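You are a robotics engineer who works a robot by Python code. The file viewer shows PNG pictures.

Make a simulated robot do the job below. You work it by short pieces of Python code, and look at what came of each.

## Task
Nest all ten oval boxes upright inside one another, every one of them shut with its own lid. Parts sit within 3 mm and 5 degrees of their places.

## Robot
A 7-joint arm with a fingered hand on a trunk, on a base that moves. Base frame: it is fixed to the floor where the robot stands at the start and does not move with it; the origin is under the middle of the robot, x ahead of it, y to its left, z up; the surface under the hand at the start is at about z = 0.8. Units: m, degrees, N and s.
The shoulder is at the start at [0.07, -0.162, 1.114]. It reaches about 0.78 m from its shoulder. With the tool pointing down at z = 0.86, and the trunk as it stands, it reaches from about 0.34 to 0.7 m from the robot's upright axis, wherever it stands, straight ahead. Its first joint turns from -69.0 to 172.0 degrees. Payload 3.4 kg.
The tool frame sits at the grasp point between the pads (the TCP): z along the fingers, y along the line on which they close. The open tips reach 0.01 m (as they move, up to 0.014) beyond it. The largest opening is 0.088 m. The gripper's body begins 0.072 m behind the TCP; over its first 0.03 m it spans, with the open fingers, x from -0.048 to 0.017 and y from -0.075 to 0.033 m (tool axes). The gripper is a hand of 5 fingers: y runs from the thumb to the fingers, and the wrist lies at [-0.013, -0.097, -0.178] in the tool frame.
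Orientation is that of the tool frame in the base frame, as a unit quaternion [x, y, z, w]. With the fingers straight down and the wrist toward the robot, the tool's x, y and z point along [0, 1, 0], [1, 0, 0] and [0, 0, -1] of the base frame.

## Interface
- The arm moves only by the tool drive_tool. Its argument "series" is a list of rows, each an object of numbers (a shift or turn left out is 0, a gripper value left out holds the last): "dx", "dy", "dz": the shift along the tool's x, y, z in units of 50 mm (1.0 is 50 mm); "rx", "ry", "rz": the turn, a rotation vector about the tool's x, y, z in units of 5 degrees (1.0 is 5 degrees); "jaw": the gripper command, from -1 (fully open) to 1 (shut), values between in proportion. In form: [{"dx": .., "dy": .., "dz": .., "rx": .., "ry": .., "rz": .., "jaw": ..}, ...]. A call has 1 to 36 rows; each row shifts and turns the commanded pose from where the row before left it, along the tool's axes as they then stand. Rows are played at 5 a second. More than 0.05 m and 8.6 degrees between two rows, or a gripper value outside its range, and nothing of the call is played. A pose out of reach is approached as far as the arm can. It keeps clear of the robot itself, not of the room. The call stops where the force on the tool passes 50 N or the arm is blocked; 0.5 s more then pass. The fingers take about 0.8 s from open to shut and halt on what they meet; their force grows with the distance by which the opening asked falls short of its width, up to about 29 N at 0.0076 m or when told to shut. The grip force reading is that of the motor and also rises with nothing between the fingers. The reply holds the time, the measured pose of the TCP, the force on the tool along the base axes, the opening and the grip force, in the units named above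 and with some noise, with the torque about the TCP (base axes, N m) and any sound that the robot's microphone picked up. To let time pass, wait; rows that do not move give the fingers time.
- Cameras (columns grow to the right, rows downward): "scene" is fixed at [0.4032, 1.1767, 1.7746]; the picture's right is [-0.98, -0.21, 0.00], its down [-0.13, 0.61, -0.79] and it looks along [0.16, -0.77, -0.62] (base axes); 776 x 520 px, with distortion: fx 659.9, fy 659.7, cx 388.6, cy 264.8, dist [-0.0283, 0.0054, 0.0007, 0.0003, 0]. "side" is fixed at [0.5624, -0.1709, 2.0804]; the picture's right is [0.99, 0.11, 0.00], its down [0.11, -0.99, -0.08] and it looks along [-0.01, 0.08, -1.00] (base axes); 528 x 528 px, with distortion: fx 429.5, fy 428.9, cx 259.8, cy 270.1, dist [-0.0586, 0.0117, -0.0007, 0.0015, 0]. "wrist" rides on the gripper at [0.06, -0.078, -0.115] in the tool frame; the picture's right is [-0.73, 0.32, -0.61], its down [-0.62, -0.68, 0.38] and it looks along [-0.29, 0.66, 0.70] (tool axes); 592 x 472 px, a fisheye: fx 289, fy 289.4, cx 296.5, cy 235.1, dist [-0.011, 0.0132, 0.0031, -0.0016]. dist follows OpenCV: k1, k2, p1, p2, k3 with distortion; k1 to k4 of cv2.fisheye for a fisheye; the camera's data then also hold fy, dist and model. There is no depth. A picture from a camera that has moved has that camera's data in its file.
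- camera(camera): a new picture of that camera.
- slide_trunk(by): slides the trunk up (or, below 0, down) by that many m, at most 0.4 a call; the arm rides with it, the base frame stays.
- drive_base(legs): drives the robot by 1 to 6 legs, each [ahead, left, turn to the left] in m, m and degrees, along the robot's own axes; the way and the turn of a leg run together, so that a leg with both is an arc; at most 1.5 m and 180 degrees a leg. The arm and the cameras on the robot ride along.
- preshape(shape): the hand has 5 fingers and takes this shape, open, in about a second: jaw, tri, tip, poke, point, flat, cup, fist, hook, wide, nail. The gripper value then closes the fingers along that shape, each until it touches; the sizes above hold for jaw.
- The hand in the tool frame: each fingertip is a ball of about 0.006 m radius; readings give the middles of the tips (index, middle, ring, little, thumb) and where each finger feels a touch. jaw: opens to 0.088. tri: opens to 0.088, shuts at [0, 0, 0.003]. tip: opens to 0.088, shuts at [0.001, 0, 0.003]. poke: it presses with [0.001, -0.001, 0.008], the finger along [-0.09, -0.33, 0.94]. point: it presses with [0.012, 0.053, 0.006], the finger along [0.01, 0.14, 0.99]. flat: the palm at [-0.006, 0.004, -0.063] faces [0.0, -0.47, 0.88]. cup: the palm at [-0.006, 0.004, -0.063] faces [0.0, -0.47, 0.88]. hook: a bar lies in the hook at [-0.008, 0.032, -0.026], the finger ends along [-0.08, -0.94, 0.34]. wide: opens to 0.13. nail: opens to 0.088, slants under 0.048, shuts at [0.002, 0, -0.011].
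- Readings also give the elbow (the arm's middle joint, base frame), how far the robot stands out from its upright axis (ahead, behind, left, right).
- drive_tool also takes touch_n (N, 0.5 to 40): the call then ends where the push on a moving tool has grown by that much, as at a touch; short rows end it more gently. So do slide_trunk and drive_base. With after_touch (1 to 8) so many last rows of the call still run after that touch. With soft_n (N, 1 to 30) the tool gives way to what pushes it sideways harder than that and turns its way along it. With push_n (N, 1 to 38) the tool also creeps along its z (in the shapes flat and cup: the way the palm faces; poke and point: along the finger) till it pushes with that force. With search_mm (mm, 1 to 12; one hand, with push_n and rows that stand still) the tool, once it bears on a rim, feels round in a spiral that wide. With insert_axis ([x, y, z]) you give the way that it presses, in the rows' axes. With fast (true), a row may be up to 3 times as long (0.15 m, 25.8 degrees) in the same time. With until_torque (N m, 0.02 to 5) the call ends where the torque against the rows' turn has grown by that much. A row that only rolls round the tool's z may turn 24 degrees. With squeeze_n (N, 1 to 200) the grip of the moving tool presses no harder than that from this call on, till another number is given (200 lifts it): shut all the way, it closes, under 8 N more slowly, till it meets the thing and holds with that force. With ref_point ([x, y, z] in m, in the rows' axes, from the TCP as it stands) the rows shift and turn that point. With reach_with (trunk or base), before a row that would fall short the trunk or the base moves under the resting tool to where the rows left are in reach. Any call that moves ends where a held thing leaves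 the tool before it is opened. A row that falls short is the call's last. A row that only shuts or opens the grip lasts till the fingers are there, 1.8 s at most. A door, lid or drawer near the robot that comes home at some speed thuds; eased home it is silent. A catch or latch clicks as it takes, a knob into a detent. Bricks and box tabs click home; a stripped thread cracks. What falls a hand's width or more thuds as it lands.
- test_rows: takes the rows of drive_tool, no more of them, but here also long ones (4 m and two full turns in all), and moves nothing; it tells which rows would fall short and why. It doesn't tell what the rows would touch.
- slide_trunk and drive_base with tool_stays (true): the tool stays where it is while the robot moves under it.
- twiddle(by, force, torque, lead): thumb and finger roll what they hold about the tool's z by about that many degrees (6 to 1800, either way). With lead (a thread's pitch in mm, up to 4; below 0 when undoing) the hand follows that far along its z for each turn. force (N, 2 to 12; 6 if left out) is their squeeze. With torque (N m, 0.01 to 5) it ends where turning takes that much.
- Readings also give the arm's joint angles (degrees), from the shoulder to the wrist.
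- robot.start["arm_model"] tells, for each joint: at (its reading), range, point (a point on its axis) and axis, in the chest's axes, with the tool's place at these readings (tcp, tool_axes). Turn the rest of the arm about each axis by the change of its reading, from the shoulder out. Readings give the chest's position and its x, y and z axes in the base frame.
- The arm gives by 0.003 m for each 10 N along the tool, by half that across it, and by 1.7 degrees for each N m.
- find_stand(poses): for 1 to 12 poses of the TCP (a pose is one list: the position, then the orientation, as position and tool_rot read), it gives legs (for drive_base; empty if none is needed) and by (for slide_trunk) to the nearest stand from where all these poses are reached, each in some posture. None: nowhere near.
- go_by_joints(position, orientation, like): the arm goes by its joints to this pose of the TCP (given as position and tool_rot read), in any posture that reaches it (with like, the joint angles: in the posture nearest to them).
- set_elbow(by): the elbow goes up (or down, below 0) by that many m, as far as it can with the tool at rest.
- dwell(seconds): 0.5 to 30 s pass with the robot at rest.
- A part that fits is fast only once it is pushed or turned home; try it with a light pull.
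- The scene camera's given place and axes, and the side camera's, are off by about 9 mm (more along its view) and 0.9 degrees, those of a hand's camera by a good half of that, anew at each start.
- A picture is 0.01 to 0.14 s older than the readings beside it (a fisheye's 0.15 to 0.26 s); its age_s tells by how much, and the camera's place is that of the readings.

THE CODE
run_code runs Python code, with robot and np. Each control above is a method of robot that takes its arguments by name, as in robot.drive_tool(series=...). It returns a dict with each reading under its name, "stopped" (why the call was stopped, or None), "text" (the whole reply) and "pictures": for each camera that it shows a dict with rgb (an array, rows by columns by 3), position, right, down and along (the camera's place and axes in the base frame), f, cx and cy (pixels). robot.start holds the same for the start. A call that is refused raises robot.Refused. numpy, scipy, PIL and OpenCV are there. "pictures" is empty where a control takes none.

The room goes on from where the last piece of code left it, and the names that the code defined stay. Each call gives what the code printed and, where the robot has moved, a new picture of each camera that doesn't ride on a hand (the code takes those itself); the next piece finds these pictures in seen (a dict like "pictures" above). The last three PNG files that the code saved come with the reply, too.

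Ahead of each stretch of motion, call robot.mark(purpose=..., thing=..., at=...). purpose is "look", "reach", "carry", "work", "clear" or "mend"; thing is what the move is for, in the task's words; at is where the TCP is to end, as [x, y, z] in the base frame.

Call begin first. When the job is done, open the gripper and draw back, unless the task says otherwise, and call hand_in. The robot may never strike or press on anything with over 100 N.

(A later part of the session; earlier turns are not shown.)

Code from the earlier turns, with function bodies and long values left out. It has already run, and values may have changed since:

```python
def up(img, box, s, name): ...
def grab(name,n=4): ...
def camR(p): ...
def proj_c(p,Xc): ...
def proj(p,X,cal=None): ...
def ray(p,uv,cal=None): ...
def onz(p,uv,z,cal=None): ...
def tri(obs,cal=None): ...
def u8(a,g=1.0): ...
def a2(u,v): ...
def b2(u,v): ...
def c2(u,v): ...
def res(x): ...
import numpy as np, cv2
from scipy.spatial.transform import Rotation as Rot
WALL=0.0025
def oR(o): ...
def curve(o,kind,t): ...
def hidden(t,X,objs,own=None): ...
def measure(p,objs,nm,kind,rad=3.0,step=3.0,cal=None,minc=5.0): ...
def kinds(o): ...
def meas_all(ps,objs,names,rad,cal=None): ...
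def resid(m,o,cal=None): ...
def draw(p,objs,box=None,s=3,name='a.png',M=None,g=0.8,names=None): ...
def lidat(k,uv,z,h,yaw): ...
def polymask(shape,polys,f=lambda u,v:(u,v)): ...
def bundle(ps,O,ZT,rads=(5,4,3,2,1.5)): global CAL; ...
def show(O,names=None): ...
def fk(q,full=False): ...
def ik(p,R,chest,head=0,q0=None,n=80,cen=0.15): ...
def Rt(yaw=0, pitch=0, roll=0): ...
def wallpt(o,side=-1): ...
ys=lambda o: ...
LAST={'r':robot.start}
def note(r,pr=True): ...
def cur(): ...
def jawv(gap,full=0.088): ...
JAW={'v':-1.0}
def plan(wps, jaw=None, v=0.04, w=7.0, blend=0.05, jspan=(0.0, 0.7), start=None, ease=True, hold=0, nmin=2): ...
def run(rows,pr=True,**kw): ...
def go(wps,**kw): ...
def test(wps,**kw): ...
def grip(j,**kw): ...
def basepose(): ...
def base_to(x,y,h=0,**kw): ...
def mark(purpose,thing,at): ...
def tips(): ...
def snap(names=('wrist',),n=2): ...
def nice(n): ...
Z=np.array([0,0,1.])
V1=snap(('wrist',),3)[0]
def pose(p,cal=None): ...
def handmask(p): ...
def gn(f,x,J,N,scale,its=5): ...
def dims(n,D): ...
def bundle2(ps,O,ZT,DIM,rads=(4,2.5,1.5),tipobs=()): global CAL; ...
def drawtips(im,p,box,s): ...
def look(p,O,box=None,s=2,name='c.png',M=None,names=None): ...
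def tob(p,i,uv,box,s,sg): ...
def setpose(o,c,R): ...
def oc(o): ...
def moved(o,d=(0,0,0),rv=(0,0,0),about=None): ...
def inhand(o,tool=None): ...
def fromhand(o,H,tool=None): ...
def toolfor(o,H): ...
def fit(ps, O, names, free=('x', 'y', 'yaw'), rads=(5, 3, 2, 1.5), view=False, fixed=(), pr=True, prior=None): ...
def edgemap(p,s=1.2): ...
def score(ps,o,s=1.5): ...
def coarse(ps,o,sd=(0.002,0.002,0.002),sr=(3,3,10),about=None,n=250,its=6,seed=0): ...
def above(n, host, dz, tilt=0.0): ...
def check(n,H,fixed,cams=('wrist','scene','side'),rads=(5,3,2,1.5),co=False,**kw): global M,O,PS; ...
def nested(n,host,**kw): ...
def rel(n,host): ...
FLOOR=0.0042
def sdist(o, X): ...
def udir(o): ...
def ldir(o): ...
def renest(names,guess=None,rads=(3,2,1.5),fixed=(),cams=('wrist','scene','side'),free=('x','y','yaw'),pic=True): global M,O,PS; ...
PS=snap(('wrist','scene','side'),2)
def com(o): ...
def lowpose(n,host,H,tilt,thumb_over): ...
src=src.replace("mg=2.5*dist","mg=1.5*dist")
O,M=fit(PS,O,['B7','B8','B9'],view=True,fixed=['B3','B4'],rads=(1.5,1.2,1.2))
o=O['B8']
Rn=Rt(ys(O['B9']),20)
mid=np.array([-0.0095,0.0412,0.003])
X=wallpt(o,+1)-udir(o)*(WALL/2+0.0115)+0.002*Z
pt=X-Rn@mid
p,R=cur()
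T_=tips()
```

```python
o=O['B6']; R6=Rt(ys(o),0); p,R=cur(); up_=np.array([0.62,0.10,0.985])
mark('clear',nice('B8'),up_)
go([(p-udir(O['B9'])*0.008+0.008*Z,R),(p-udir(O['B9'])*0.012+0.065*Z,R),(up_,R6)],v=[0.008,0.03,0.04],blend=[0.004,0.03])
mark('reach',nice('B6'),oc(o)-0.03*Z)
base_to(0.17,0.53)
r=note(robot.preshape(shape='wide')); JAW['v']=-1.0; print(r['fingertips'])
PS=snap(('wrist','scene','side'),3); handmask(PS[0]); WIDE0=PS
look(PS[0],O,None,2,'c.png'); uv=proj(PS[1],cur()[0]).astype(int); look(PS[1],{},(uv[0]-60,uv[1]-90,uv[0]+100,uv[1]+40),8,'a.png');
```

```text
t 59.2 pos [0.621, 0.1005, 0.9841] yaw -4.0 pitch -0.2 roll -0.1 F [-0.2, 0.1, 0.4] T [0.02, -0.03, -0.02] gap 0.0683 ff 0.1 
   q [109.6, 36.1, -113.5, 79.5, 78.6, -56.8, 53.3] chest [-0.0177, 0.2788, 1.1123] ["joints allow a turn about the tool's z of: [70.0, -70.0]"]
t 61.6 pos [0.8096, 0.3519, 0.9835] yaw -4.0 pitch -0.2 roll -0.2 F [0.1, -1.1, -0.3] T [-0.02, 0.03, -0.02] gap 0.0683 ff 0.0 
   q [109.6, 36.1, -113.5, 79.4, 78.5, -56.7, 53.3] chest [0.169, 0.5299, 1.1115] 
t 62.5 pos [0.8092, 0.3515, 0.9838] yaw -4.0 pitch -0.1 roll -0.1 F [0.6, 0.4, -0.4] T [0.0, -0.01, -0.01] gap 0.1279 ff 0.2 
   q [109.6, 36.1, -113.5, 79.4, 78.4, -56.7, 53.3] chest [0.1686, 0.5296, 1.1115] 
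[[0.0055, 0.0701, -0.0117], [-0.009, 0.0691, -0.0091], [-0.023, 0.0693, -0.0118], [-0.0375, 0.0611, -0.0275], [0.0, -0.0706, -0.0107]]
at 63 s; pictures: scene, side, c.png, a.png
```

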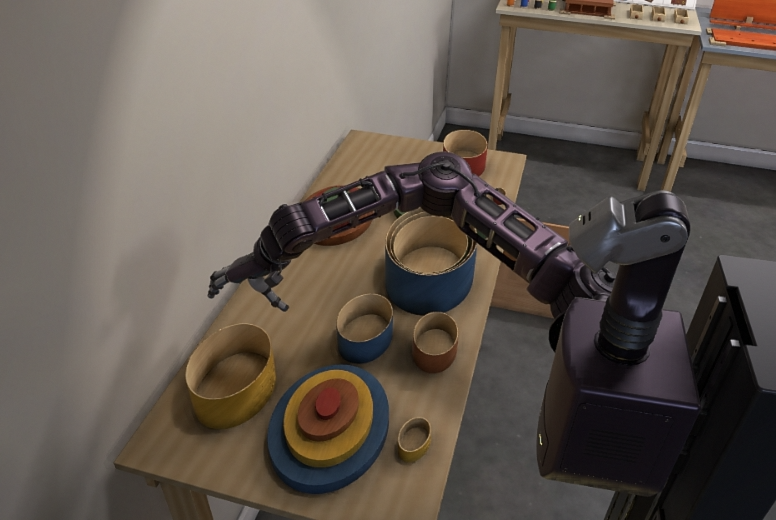

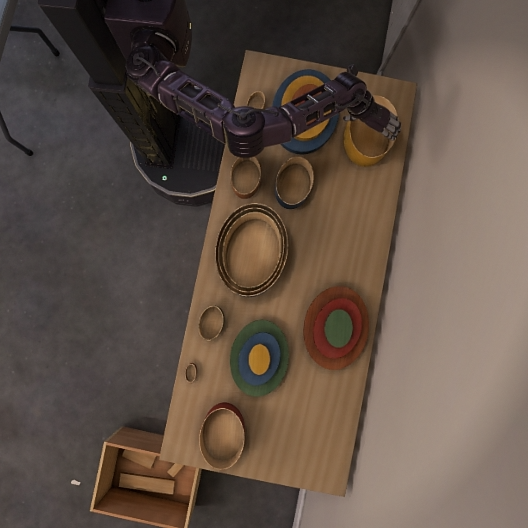

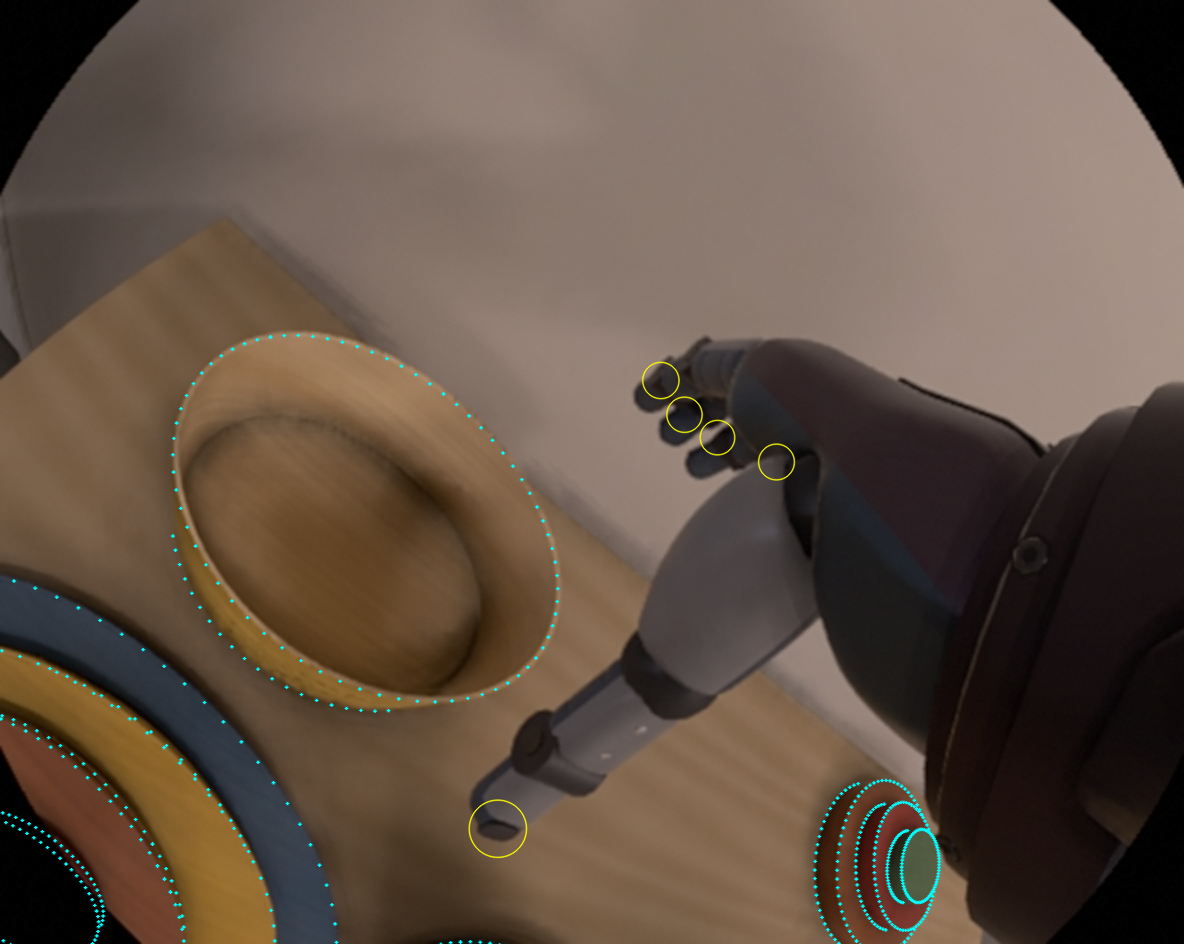

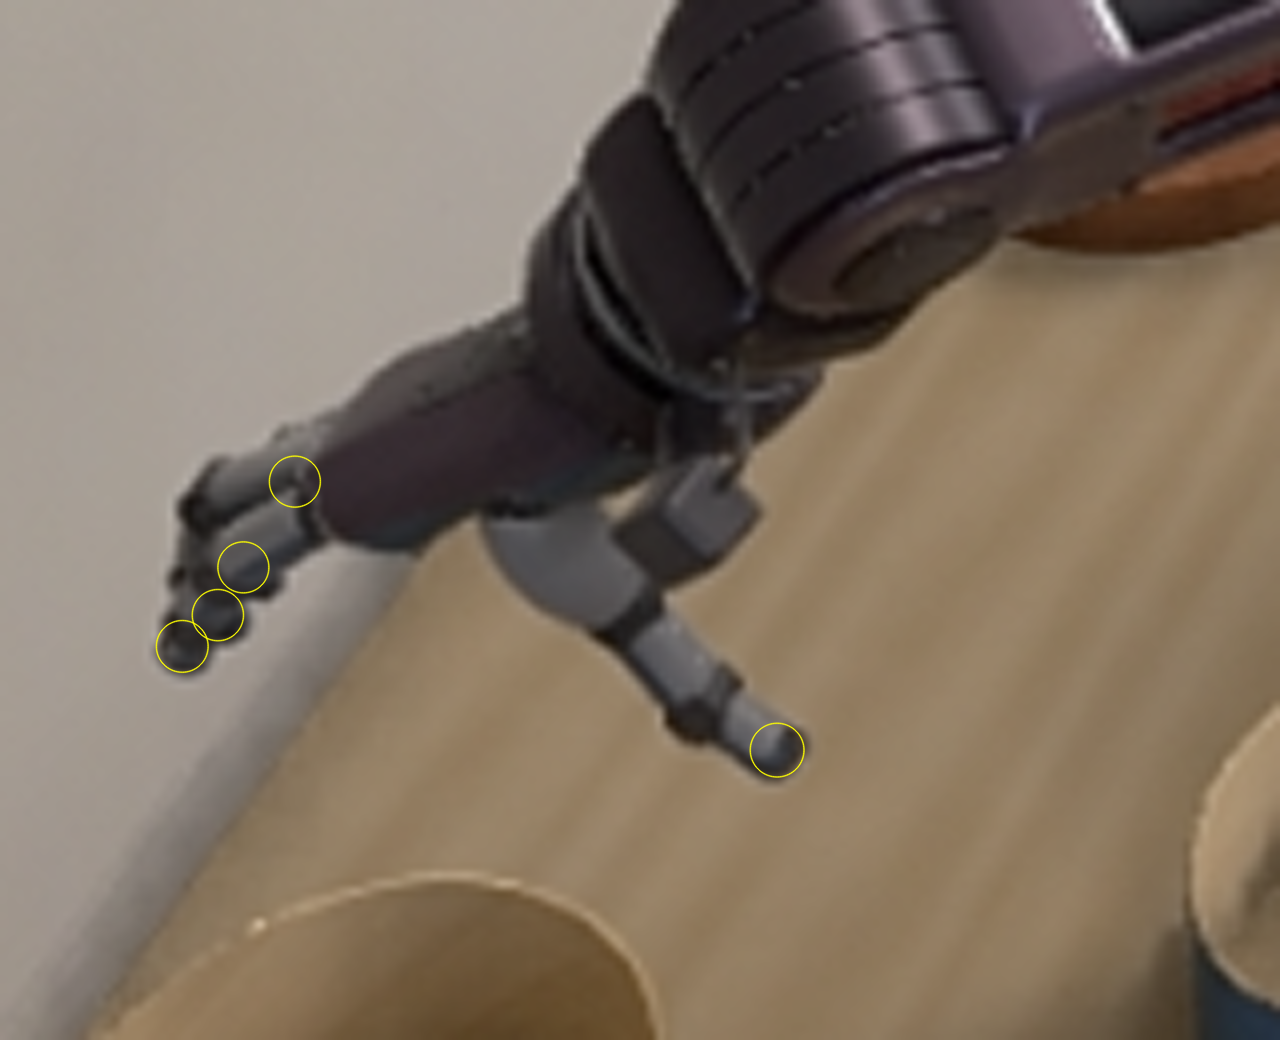

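```python
O,M=fit(WIDE0,O,['B6'],view=True,fixed=['L9'])
o=O['B6']; R6=Rt(ys(o),3); tgt=oc(o)+ldir(o)*0.006-0.019*Z
go([(tgt+0.06*Z,R6),(tgt,R6)],jaw=jawv(0.102,0.13),jspan=(0,0.4),v=[0.03,0.018],blend=0.02,hold=1)
print(LAST['r']['fingertips']); T_=tips(); print('centre to wall',(-sdist(o,T_)[0]-WALL)*1000,'depth',(o['z']-T_[:,2])*1000)
mark('work',nice('B6'),tgt)
r=run([{'jaw':jawv(0.11,0.13)},{'jaw':jawv(0.12,0.13)},{'jaw':-1.0},{'dx':0.}]); print(r['fingertips'])
H6=inhand(O['B6']); H6=check('B6',H6,['L9'])
look(PS[0],O,None,2,'c.png',M,names=['B6']);
```

```text
wr/B6/rim:131(0.07) wr/B6/bot:29(0.36) sc/B6/rim:82(0.12) sc/B6/bot:38(0.22) si/B6/rim:51(0.21) si/B6/bot:19(0.53)
B6 x 0.8428 y 0.3955 z 0.8819 yaw 85.2  len 193.4 wid 144.4 h 82.1 tilt 0.0 0.0
view [array([-0. , -0.1, -1.2, -2.3, -2.1, -1.6])]
t 64.6 pos [0.8434, 0.4015, 0.8623] yaw -5.2 pitch 2.8 roll 0.1 F [0.3, 0.6, 0.4] T [-0.01, -0.04, -0.01] gap 0.1012 ff 0.2 
   q [94.1, 24.6, -115.7, 68.0, 64.0, -46.0, 67.0] chest [0.1696, 0.5282, 1.1148] ["joints allow a turn about the tool's z of: [60.0, -20.0]"]
[[0.0049, 0.0558, -0.0026], [-0.0093, 0.0567, 0.0005], [-0.0222, 0.0583, -0.0043], [-0.0363, 0.0557, -0.0218], [0.0003, -0.0557, -0.0018]]
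centre to wall [13.51685553 12.98716874 10.56379695 11.06892418 13.84616771] depth [14.35035776 17.43445818 12.59124289 -4.73293645 20.51502763]
t 66.5 pos [0.8435, 0.4012, 0.8621] yaw -5.2 pitch 2.8 roll 0.1 F [0.4, -0.2, -0.9] T [0.03, -0.01, 0.03] gap 0.1274 ff 0.1 
   q [94.1, 24.7, -115.7, 68.1, 64.0, -46.0, 67.0] chest [0.1698, 0.5282, 1.1148] ['mean force: [-0.1, -0.01, -0.74]', 'touch: [[0.008, 0.0745, -0.0068], [-0.0092, 0.0754, -0.0228], [-0.0256, 0.0745, -0.0151], -, [0.0004, -0.0622, -0.0033]]', "joints allow a turn about the tool's z of: [60.0, -20.0]"]
[[0.0049, 0.0678, -0.011], [-0.0095, 0.0671, -0.0091], [-0.0235, 0.0688, -0.0135], [-0.0379, 0.0652, -0.0301], [-0.0027, -0.0545, -0.0035]]
wr/B6/rim:59(0.10) wr/B6/bot:14(0.26) sc/B6/rim:68(0.25) sc/B6/bot:38(0.11) si/B6/rim:50(0.22) si/B6/bot:19(0.33)
B6 x 0.8483 y 0.3927 z 0.8856 yaw 87.3  len 193.4 wid 144.4 h 82.1 tilt -0.4 -1.9
view [array([-0.4, -0.9,  0.7, -0.1,  1. ,  0.2])]
at 67 s; pictures: scene, side, c.png
```

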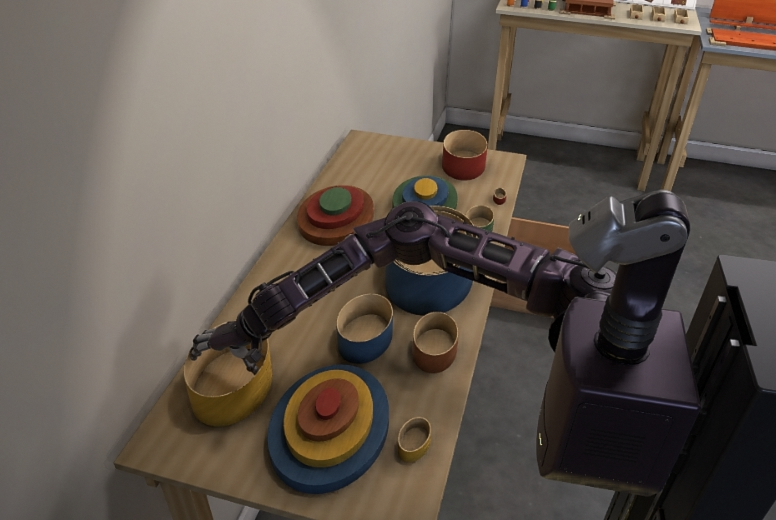

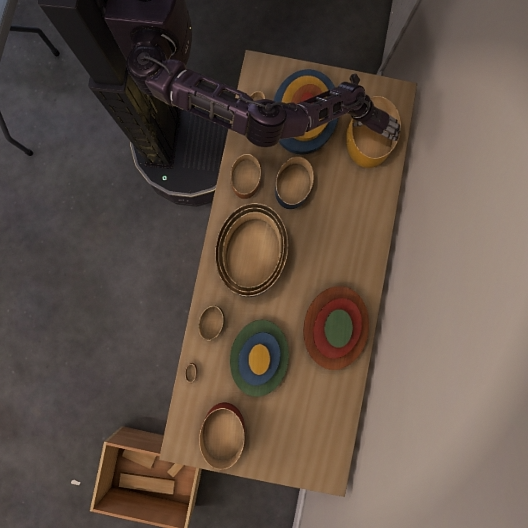

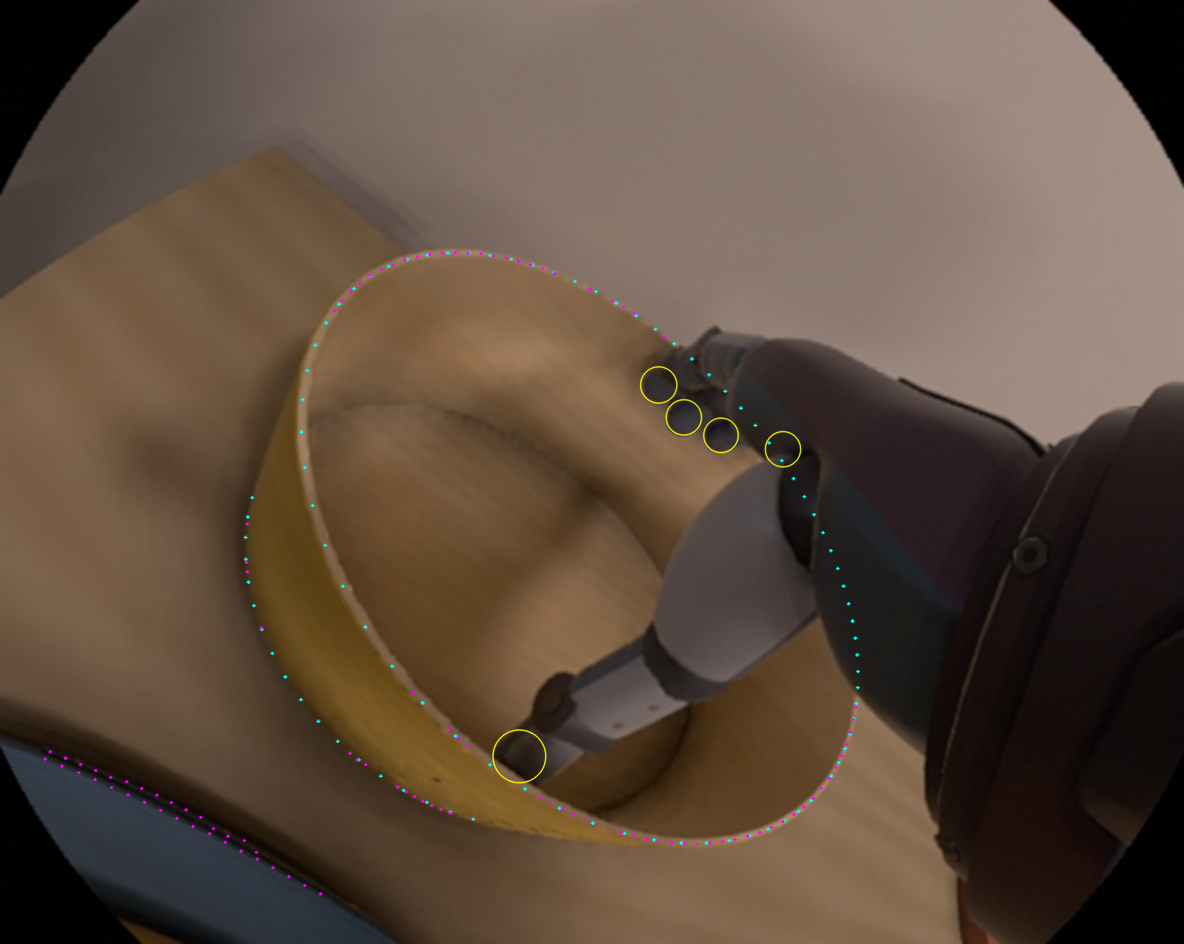

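```python
p,R=cur(); mark('carry',nice('B6'),p+0.035*Z)
go([(p+0.035*Z,R)],v=0.015,hold=2)
Hn=check('B6',H6,['L9']); print('slip',(Hn[0]-H6[0])*1000); H6=Hn
look(PS[0],O,None,2,'c.png',M,names=['B6']);
```

```text
t 68.4 pos [0.8432, 0.3996, 0.8981] yaw -5.2 pitch 2.8 roll 0.1 F [-1.3, 0.0, -1.0] T [0.0, -0.02, 0.01] gap 0.1268 ff 0.1 
   q [98.2, 25.5, -115.3, 70.0, 67.6, -48.6, 64.7] chest [0.1698, 0.5282, 1.1147] ['mean force: [0.19, -0.29, -0.74]', 'touch: [[0.0083, 0.0761, -0.0079], [-0.0096, 0.0779, -0.0193], [-0.0226, 0.0778, -0.0139], -, [-0.0067, -0.06, -0.0015]]', "joints allow a turn about the tool's z of: [60.0, -70.0]"]
wr/B6/rim:94(0.11) wr/B6/bot:42(0.17) sc/B6/rim:61(0.23) sc/B6/bot:38(0.07) si/B6/rim:55(0.11) si/B6/bot:20(0.08)
B6 x 0.8502 y 0.3898 z 0.9193 yaw 89.7  len 193.4 wid 144.4 h 82.1 tilt 1.0 -2.3
view [array([-0.3, -2. , -0.6,  1.1, -1.3, -1.8])]
slip [-1.05301014  2.14117612  2.3717943 ]
at 68 s; pictures: scene, side, c.png
```

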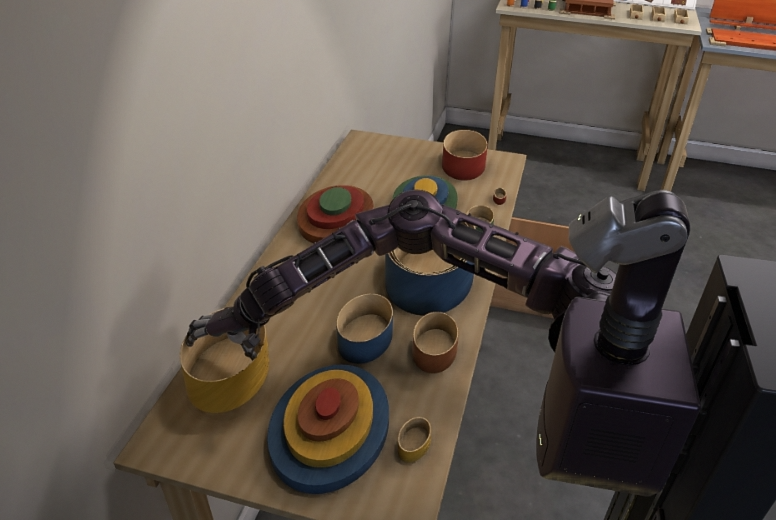

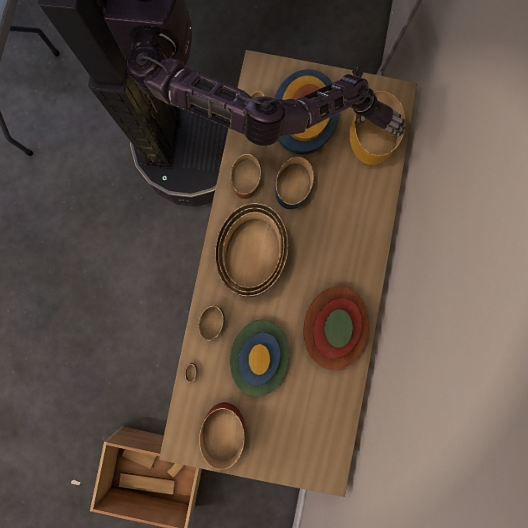

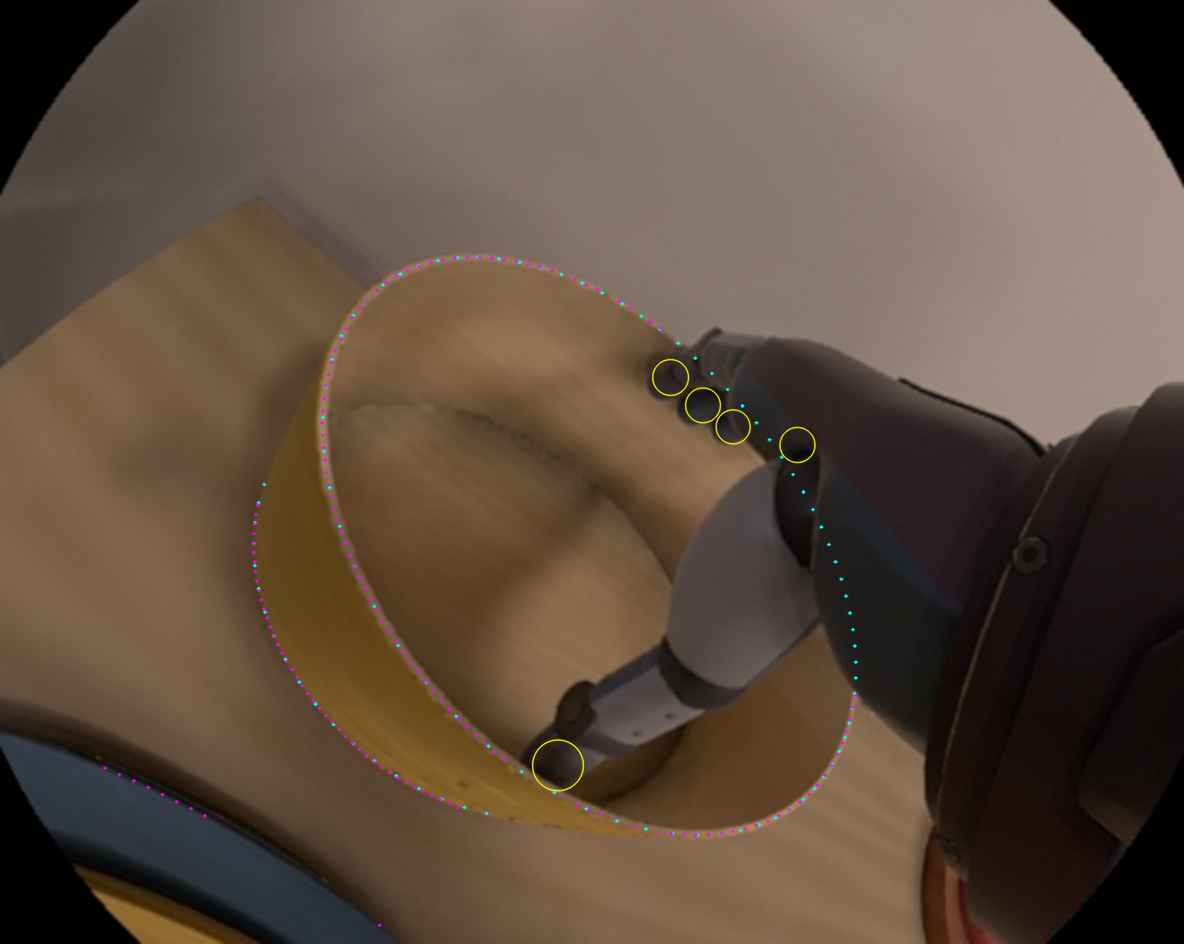

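```python
print(LAST['r']['fingertips'])
r=note(robot.dwell(seconds=2.5)); print(r['fingertips'])
Hn=check('B6',H6,['L9']); print('slip',(Hn[0]-H6[0])*1000); H6=Hn
```

```text
[[0.0053, 0.0701, -0.0118], [-0.0104, 0.0721, -0.0117], [-0.0232, 0.0717, -0.0146], [-0.038, 0.0655, -0.0322], [-0.01, -0.053, -0.0026]]
t 70.9 pos [0.8432, 0.3996, 0.898] yaw -5.2 pitch 2.8 roll 0.1 F [-0.4, -0.5, -0.9] T [-0.05, 0.04, 0.04] gap 0.127 ff 0.2 
   q [98.2, 25.5, -115.3, 70.0, 67.6, -48.6, 64.8] chest [0.1698, 0.5282, 1.1147] ['mean force: [0.08, 0.2, -0.9]', 'touch: [[0.0075, 0.075, -0.0083], [-0.0098, 0.0776, -0.0211], [-0.0233, 0.0764, -0.0134], -, [-0.0038, -0.0612, -0.0009]]']
[[0.0053, 0.0701, -0.0118], [-0.0091, 0.0708, -0.0113], [-0.0232, 0.0717, -0.0146], [-0.038, 0.0655, -0.0322], [-0.0068, -0.0543, -0.0032]]
wr/B6/rim:95(0.11) wr/B6/bot:42(0.14) sc/B6/rim:59(0.19) sc/B6/bot:38(0.04) si/B6/rim:56(0.15) si/B6/bot:20(0.06)
B6 x 0.8496 y 0.3907 z 0.9190 yaw 89.3  len 193.4 wid 144.4 h 82.1 tilt 2.2 -2.1
view [array([-0. , -2. , -0.5,  1. , -0.8, -1.6])]
slip [ 0.75188265 -0.65978319  0.17572053]
at 71 s; pictures: scene, side
```

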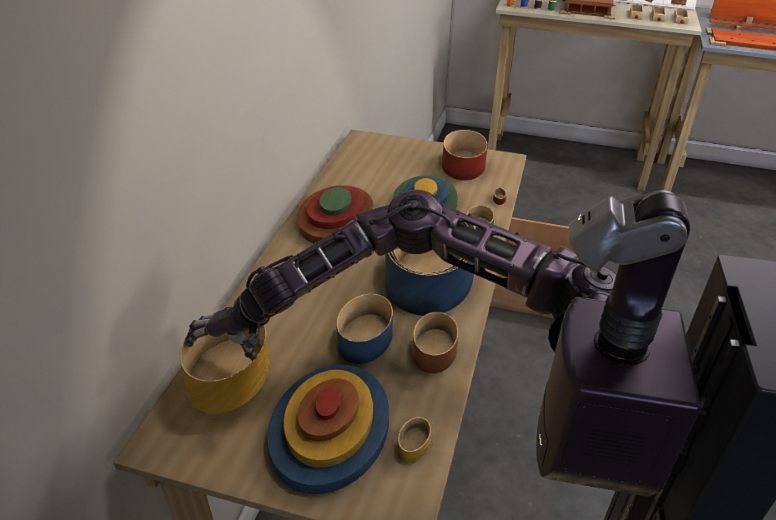

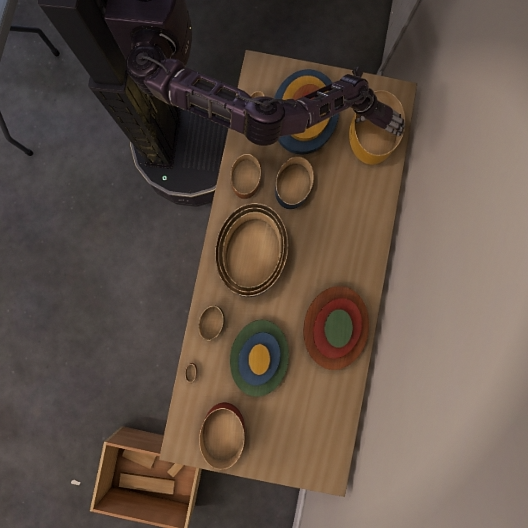

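```python
def nestgoal(n,dz=0.0):
    h=O['B%d'%(int(n[1])+1)]; b=O['B9']; o=dict(O[n]); w=0.3
    o.update(x=(1-w)*h['x']+w*b['x'],y=(1-w)*h['y']+w*b['y'],yaw=(1-w)*h['yaw']+w*b['yaw'],tx=0.,ty=0.,z=h['z']-h['h']+FLOOR+o['h']+dz); return o
T=nestgoal('B6'); T['z']=O['B7']['z']+0.018+T['h']; pT,RT=toolfor(T,H6); p,R=cur(); bp,_=basepose(); N=np.array([-0.02,0.01])
pre=np.r_[pT[:2]+bp-N,pT[2]+0.035]
wp=[(np.r_[p[:2]-[0.02,0],pre[2]-0.02],R),(pre,RT)]; test(wp)
mark('carry',nice('B6'),pT-0.1*Z)
go(wp,v=0.025,w=4,blend=0.06)
base_to(*N)
go([(pT,RT)],v=0.015,hold=1)
H6=check('B6',H6,['B9','B4','B3'],co=True,sr=(3,3,3)); rel('B6','B7'); print(H6[0])
look(PS[0],O,None,2,'c.png',M,names=['B6','B7','B8','B9']);
```

```text
every row is in reach
fingertips at the last pose, as now bent (base frame): [[0.78, 0.51, 1.027], [0.779, 0.496, 1.026], [0.778, 0.482, 1.031], [0.768, 0.47, 1.048], [0.656, 0.517, 1.016]]
t 73.8 pos [0.7092, 0.5156, 1.0143] yaw -8.7 pitch 1.2 roll -2.3 F [-0.2, 0.2, -0.3] T [0.04, 0.02, 0.0] gap 0.127 ff 0.2 
   q [122.7, 17.6, -117.5, 100.5, 78.4, -69.6, 92.3] chest [0.168, 0.5301, 1.1123] ['touch: [[0.0097, 0.0742, -0.0084], [-0.0098, 0.0762, -0.0203], [-0.0227, 0.0778, -0.0137], -, [-0.0027, -0.0606, -0.0012]]', "joints allow a turn about the tool's z of: [60.0, -120.0]"]
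t 77.7 pos [0.5207, -0.0052, 1.0138] yaw -8.8 pitch 0.9 roll -2.3 F [-0.2, -0.1, -0.5] T [-0.01, 0.0, 0.0] gap 0.1271 ff 0.1 
   q [122.6, 17.5, -117.5, 100.2, 78.6, -69.7, 91.9] chest [-0.0204, 0.0122, 1.1122] ['touch: [[0.0077, 0.074, -0.0168], [-0.008, 0.0764, -0.0188], [-0.0223, 0.0754, -0.0129], -, [-0.0041, -0.0615, -0.0017]]']
t 79.2 pos [0.5208, -0.0042, 0.9798] yaw -8.7 pitch 1.1 roll -2.3 F [-0.5, 0.6, -0.9] T [-0.03, 0.01, 0.01] gap 0.1236 ff 0.1 
   q [118.8, 16.9, -119.0, 101.3, 73.9, -68.4, 95.9] chest [-0.0204, 0.012, 1.1122] ['touch: [[0.0078, 0.0745, -0.0073], [-0.0086, 0.0774, -0.0154], [-0.0217, 0.0768, -0.0131], -, [-0.0051, -0.0623, -0.0015]]', "joints allow a turn about the tool's z of: [60.0, -120.0]"]
wr/B6/rim:75(0.19) wr/B6/bot:44(0.29) sc/B6/rim:44(0.32) sc/B6/bot:28(0.11) si/B6/rim:60(0.25)
B6 x 0.5289 y -0.0137 z 1.0010 yaw 85.5  len 193.4 wid 144.4 h 82.1 tilt 1.0 2.0
view [array([ 0.7, -0.7, -0.6, -1.6, -1.5, -2.1])]
B6 in B7: along long -0.7 mm, toward far side 0.5 mm, dz 100.1, yaw 0.4, tilt 1.0 2.0
[-0.00894611  0.00979545 -0.02068502]
at 80 s; pictures: scene, side, c.png
```

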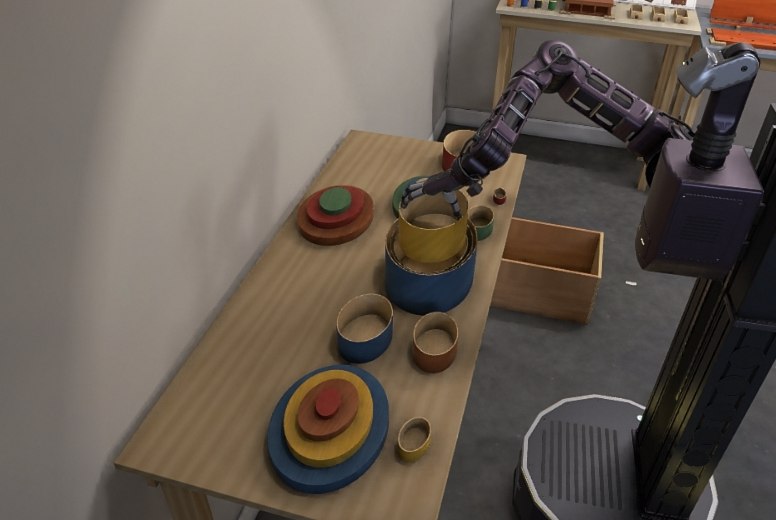

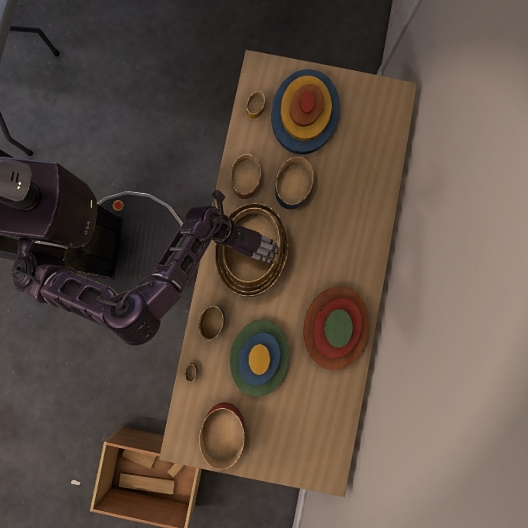

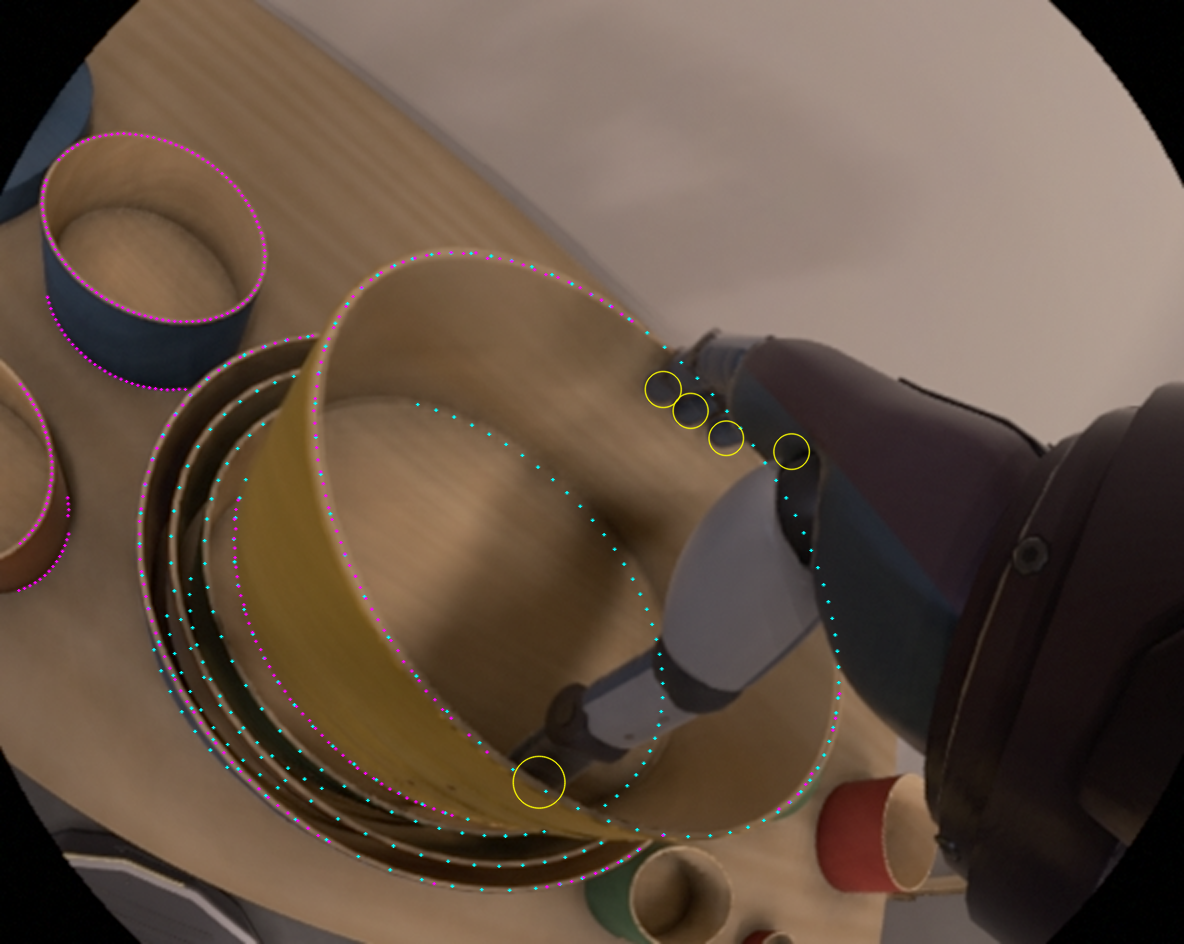

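```python
src=src.replace("""        if o['kind']=='L':
            s=-A[2]/D[:,2]; q=(A[:2]+s[:,None]*D[:,:2])*sc
            hid|=(s>0)&(s<1-0.002/L)&((q**2).sum(1)<1)""","""        s=((0 if o['kind']=='L' else -o['h'])-A[2])/D[:,2]; q=(A[:2]+s[:,None]*D[:,:2])*sc
        hid|=(s>0)&(s<1-0.002/L)&((q**2).sum(1)<1)""")
exec(src)
T=nestgoal('B6',0.006); pT,RT=toolfor(T,H6); T1=dict(T,z=O['B7']['z']+T['h']); p1,R1=toolfor(T1,H6)
go([(p1,R1),(pT,RT)],v=0.015,blend=0.01)
O['B6']['use']=('rim',)
H6=check('B6',H6,['B9','B8','B7'],rads=(3,2,1.5)); rel('B6','B7'); print(H6[0],LAST['r']['fingertips'])
look(PS[0],O,None,2,'c.png',M,names=['B6','B7','B8','B9']);
```

```text
t 81.8 pos [0.5228, -0.0041, 0.8793] yaw -9.2 pitch 3.1 roll -3.1 F [0.2, -0.8, -0.9] T [-0.07, 0.0, -0.04] gap 0.127 ff 0.0 
   q [108.0, 13.3, -126.1, 101.7, 58.2, -65.6, 109.4] chest [-0.0204, 0.0122, 1.1127] ['touch: [[0.008, 0.0746, -0.0087], [-0.0093, 0.0774, -0.0124], [-0.0222, 0.0777, -0.0119], -, [-0.004, -0.0618, -0.0013]]', "joints allow a turn about the tool's z of: [70.0, -50.0]"]
wr/B6/rim:97(0.16) sc/B6/rim:44(0.28) si/B6/rim:55(0.19)
B6 x 0.5282 y -0.0139 z 0.8996 yaw 85.5  len 193.4 wid 144.4 h 82.1 tilt 3.3 -0.8
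view [array([-0.1,  0.1, -0.3,  2.5,  2.6, -1.6])]
B6 in B7: along long -1.1 mm, toward far side -0.1 mm, dz -1.3, yaw 0.4, tilt 3.3 -0.8
[-0.00989867  0.00797916 -0.01936213] [[0.0057, 0.0698, -0.0135], [-0.0087, 0.0714, -0.0107], [-0.0234, 0.0728, -0.0147], [-0.038, 0.0655, -0.0322], [-0.0067, -0.0537, -0.0033]]
at 82 s; pictures: scene, side, c.png
```

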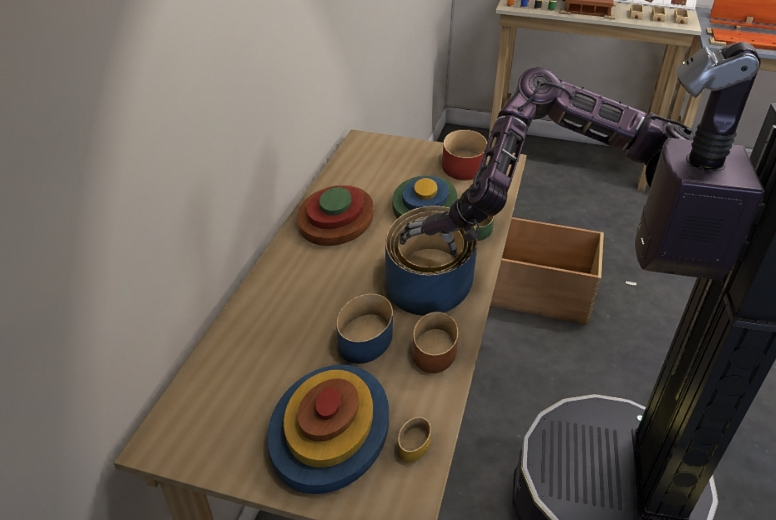

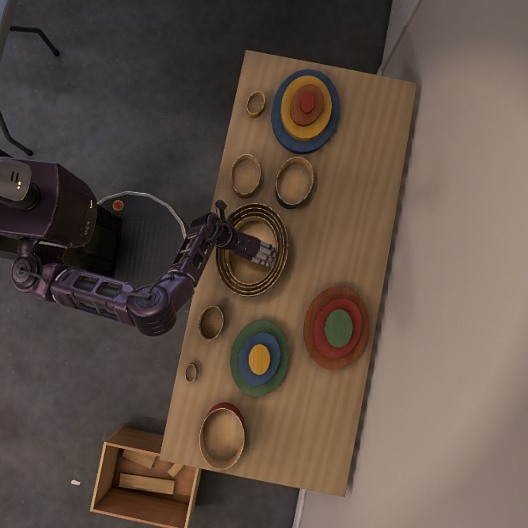

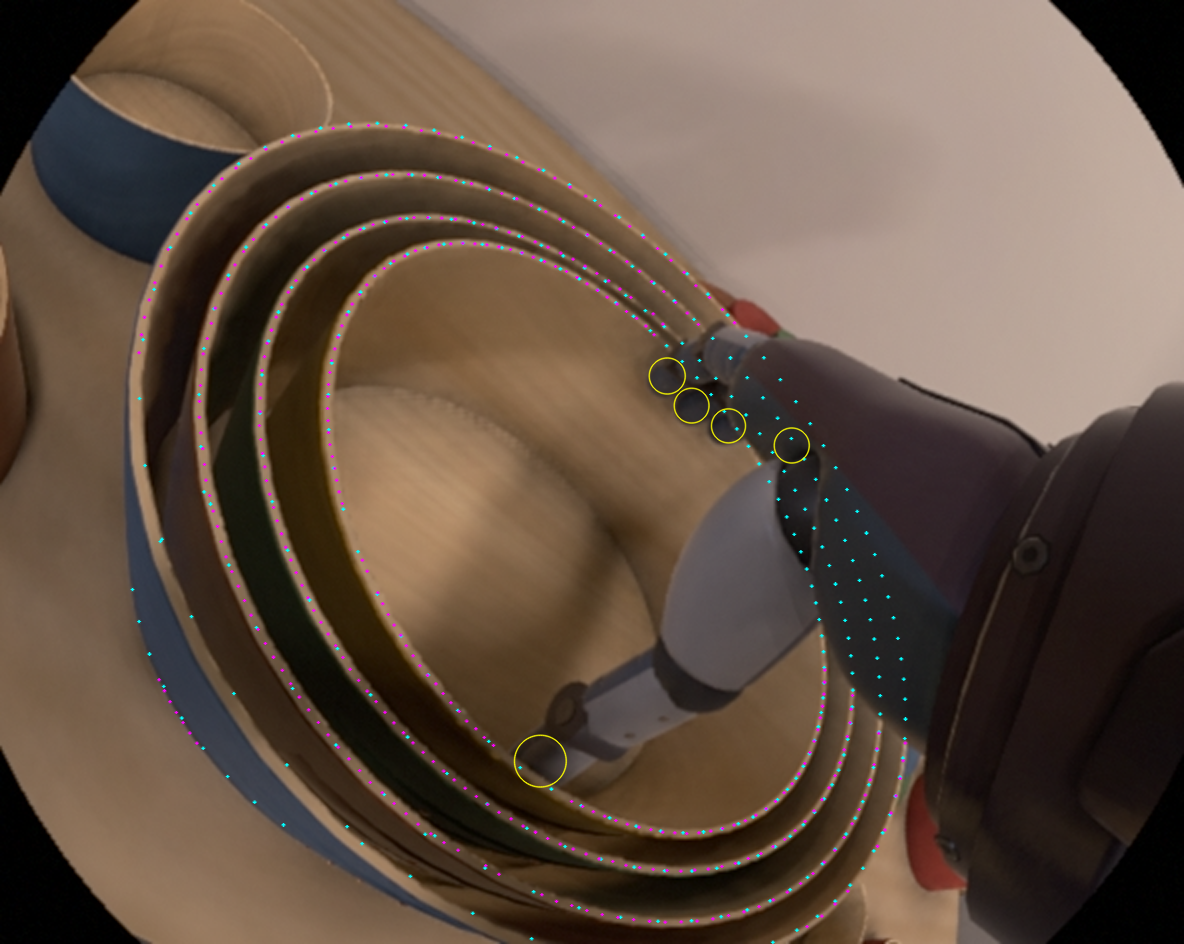

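```python
p,R=cur(); G=nestgoal('B6'); o=O['B6']
Q=Rot.from_rotvec([-o['tx']*0.9,0,0]).as_matrix(); c=oc(o)
pn=c+Q@(p-c)+(oc(G)-c)*[1,1,0]-0.002*Z; Rn=Q@R
rows=plan([(pn,Rn)],nmin=3,ease=False)
pe=pn+udir(G)*0.007
rows+=plan([(pe,Rn)],start=(pn,Rn),nmin=5,ease=False,jaw=jawv(0.112,0.13),jspan=(0,1))
rows+=[{'jaw':jawv(0.105,0.13)},{'jaw':jawv(0.095,0.13)}]
mark('clear',nice('B6'),pe)
r=run(rows); print(r['fingertips'])
O['B6']=nestgoal('B6'); renest(['B6'],fixed=['B7','B8','B9'],rads=(4,2,1.5),free=('x','y','z','yaw'))
```

```text
t 85.2 pos [0.529, -0.0053, 0.8756] yaw -9.0 pitch 3.5 roll -5.7 F [-0.5, 0.0, 0.5] T [0.0, -0.02, -0.01] gap 0.0896 ff 0.2 
   q [106.9, 11.9, -125.5, 98.8, 59.0, -67.6, 106.2] chest [-0.0204, 0.0118, 1.1133] ['mean force: [-0.05, 0.02, 0.1]', "joints allow a turn about the tool's z of: [60.0, -50.0]"]
[[0.0049, 0.047, 0.0018], [-0.0087, 0.0514, 0.0011], [-0.0224, 0.0546, -0.0024], [-0.035, 0.0524, -0.0192], [0.0002, -0.0423, 0.0017]]
wr/B6/rim:112(0.18) sc/B6/rim:30(0.24) si/B6/rim:55(0.16)
B6 x 0.5300 y -0.0093 z 0.8941 yaw 83.5  len 193.4 wid 144.4 h 82.1 tilt 0.0 0.0
view [array([ 0.4,  0.1, -0.7, -1.9,  0.8, -3.1])]
B6 in B7: along long 3.7 mm, toward far side 1.3 mm, dz -6.8, yaw -1.7, tilt 0.0 0.0
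at 85 s; pictures: scene, side, c.png
```

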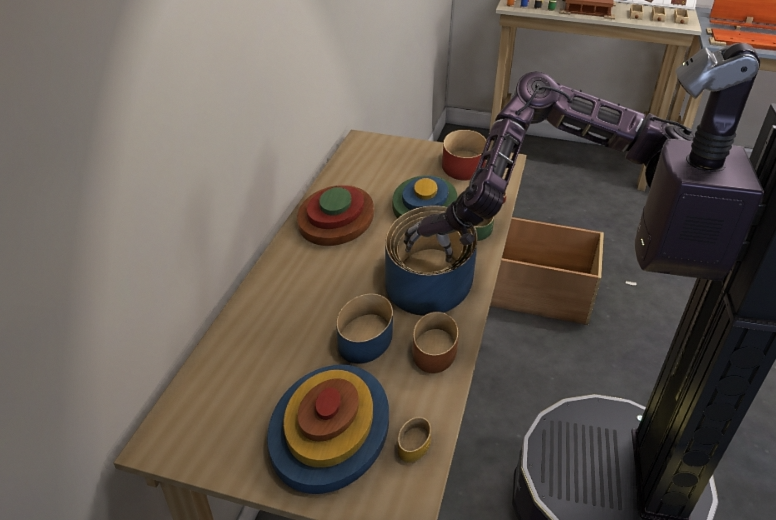

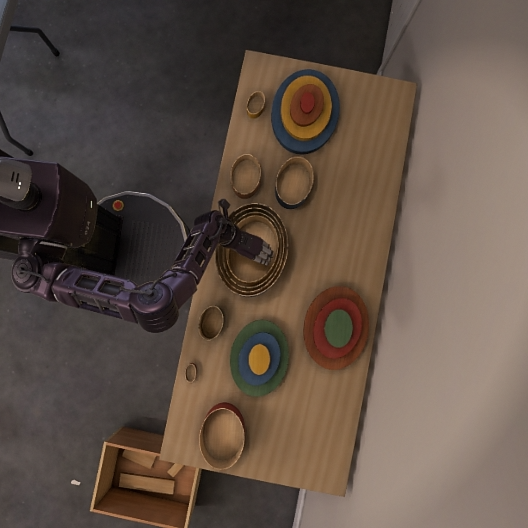

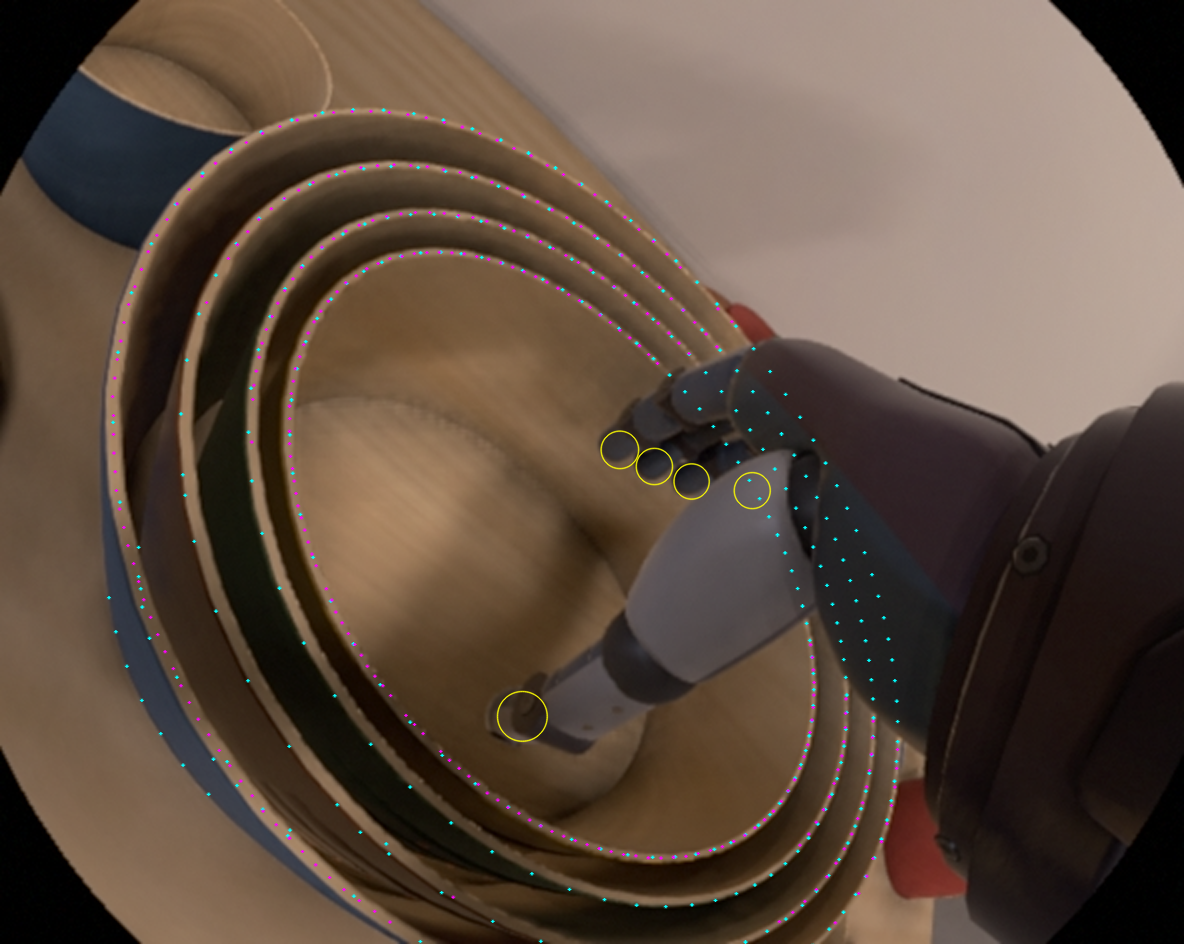

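```python
o=O['B6']; Rn=Rt(ys(o),23); th=np.array([0.0,-0.052,0.0005])
X=oc(o)-ldir(o)*(o['a']-WALL-0.006-0.006)-0.005*Z
pt=X-Rn@th; p,R=cur()
mark('mend',nice('B6'),pt-ldir(o)*0.009)
Rm=Rt(ys(o),12)
wp=[(p+[0.004,0,0.04],Rm),(pt+ldir(o)*0.02+0.018*Z,Rn),(pt,Rn)]; test(wp)
go(wp,v=[0.02,0.02,0.01],w=5,blend=[0.015,0.008],hold=1)
T_=tips(); print(LAST['r']['fingertips'],'centre to inner wall',(-sdist(o,T_)[0]-WALL)*1000,'over rim',(T_[:,2]-o['z'])*1000)
renest(['B6'],fixed=['B7','B8','B9'],rads=(2,1.5))
```

```text
every row is in reach
fingertips at the last pose, as now bent (base frame): [[0.612, -0.096, 0.928], [0.614, -0.11, 0.93], [0.614, -0.124, 0.934], [0.604, -0.136, 0.949], [0.531, -0.091, 0.893]]
t 87.6 pos [0.569, -0.0965, 0.9107] yaw -6.6 pitch 22.9 roll -0.2 F [0.3, -0.2, -0.5] T [-0.01, -0.01, 0.0] gap 0.0953 ff 0.0 
   q [107.1, 30.7, -129.2, 110.5, 26.0, -66.2, 115.4] chest [-0.0196, 0.0105, 1.1134] ["joints allow a turn about the tool's z of: [100.0, -60.0]"]
[[0.0053, 0.0538, -0.0002], [-0.0091, 0.0537, 0.0022], [-0.0224, 0.0546, -0.0024], [-0.035, 0.0524, -0.0192], [0.0003, -0.0542, -0.0006]] centre to inner wall [-47.06063055 -55.04338535 -61.84226651 -63.36347952  12.26528901] over rim [37.68399015 35.47015056 40.09148757 54.74548591 -3.93043527]
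wr/B6/rim:55(0.11) sc/B6/rim:43(0.31) si/B6/rim:44(0.11)
B6 x 0.5296 y -0.0096 z 0.8941 yaw 83.4  len 193.4 wid 144.4 h 82.1 tilt 0.0 0.0
view [array([ 0.3,  0.3, -0.6,  0.8, -0.8,  1.5])]
B6 in B7: along long 3.4 mm, toward far side 0.9 mm, dz -6.8, yaw -1.8, tilt 0.0 0.0
at 88 s; pictures: scene, side, c.png
```

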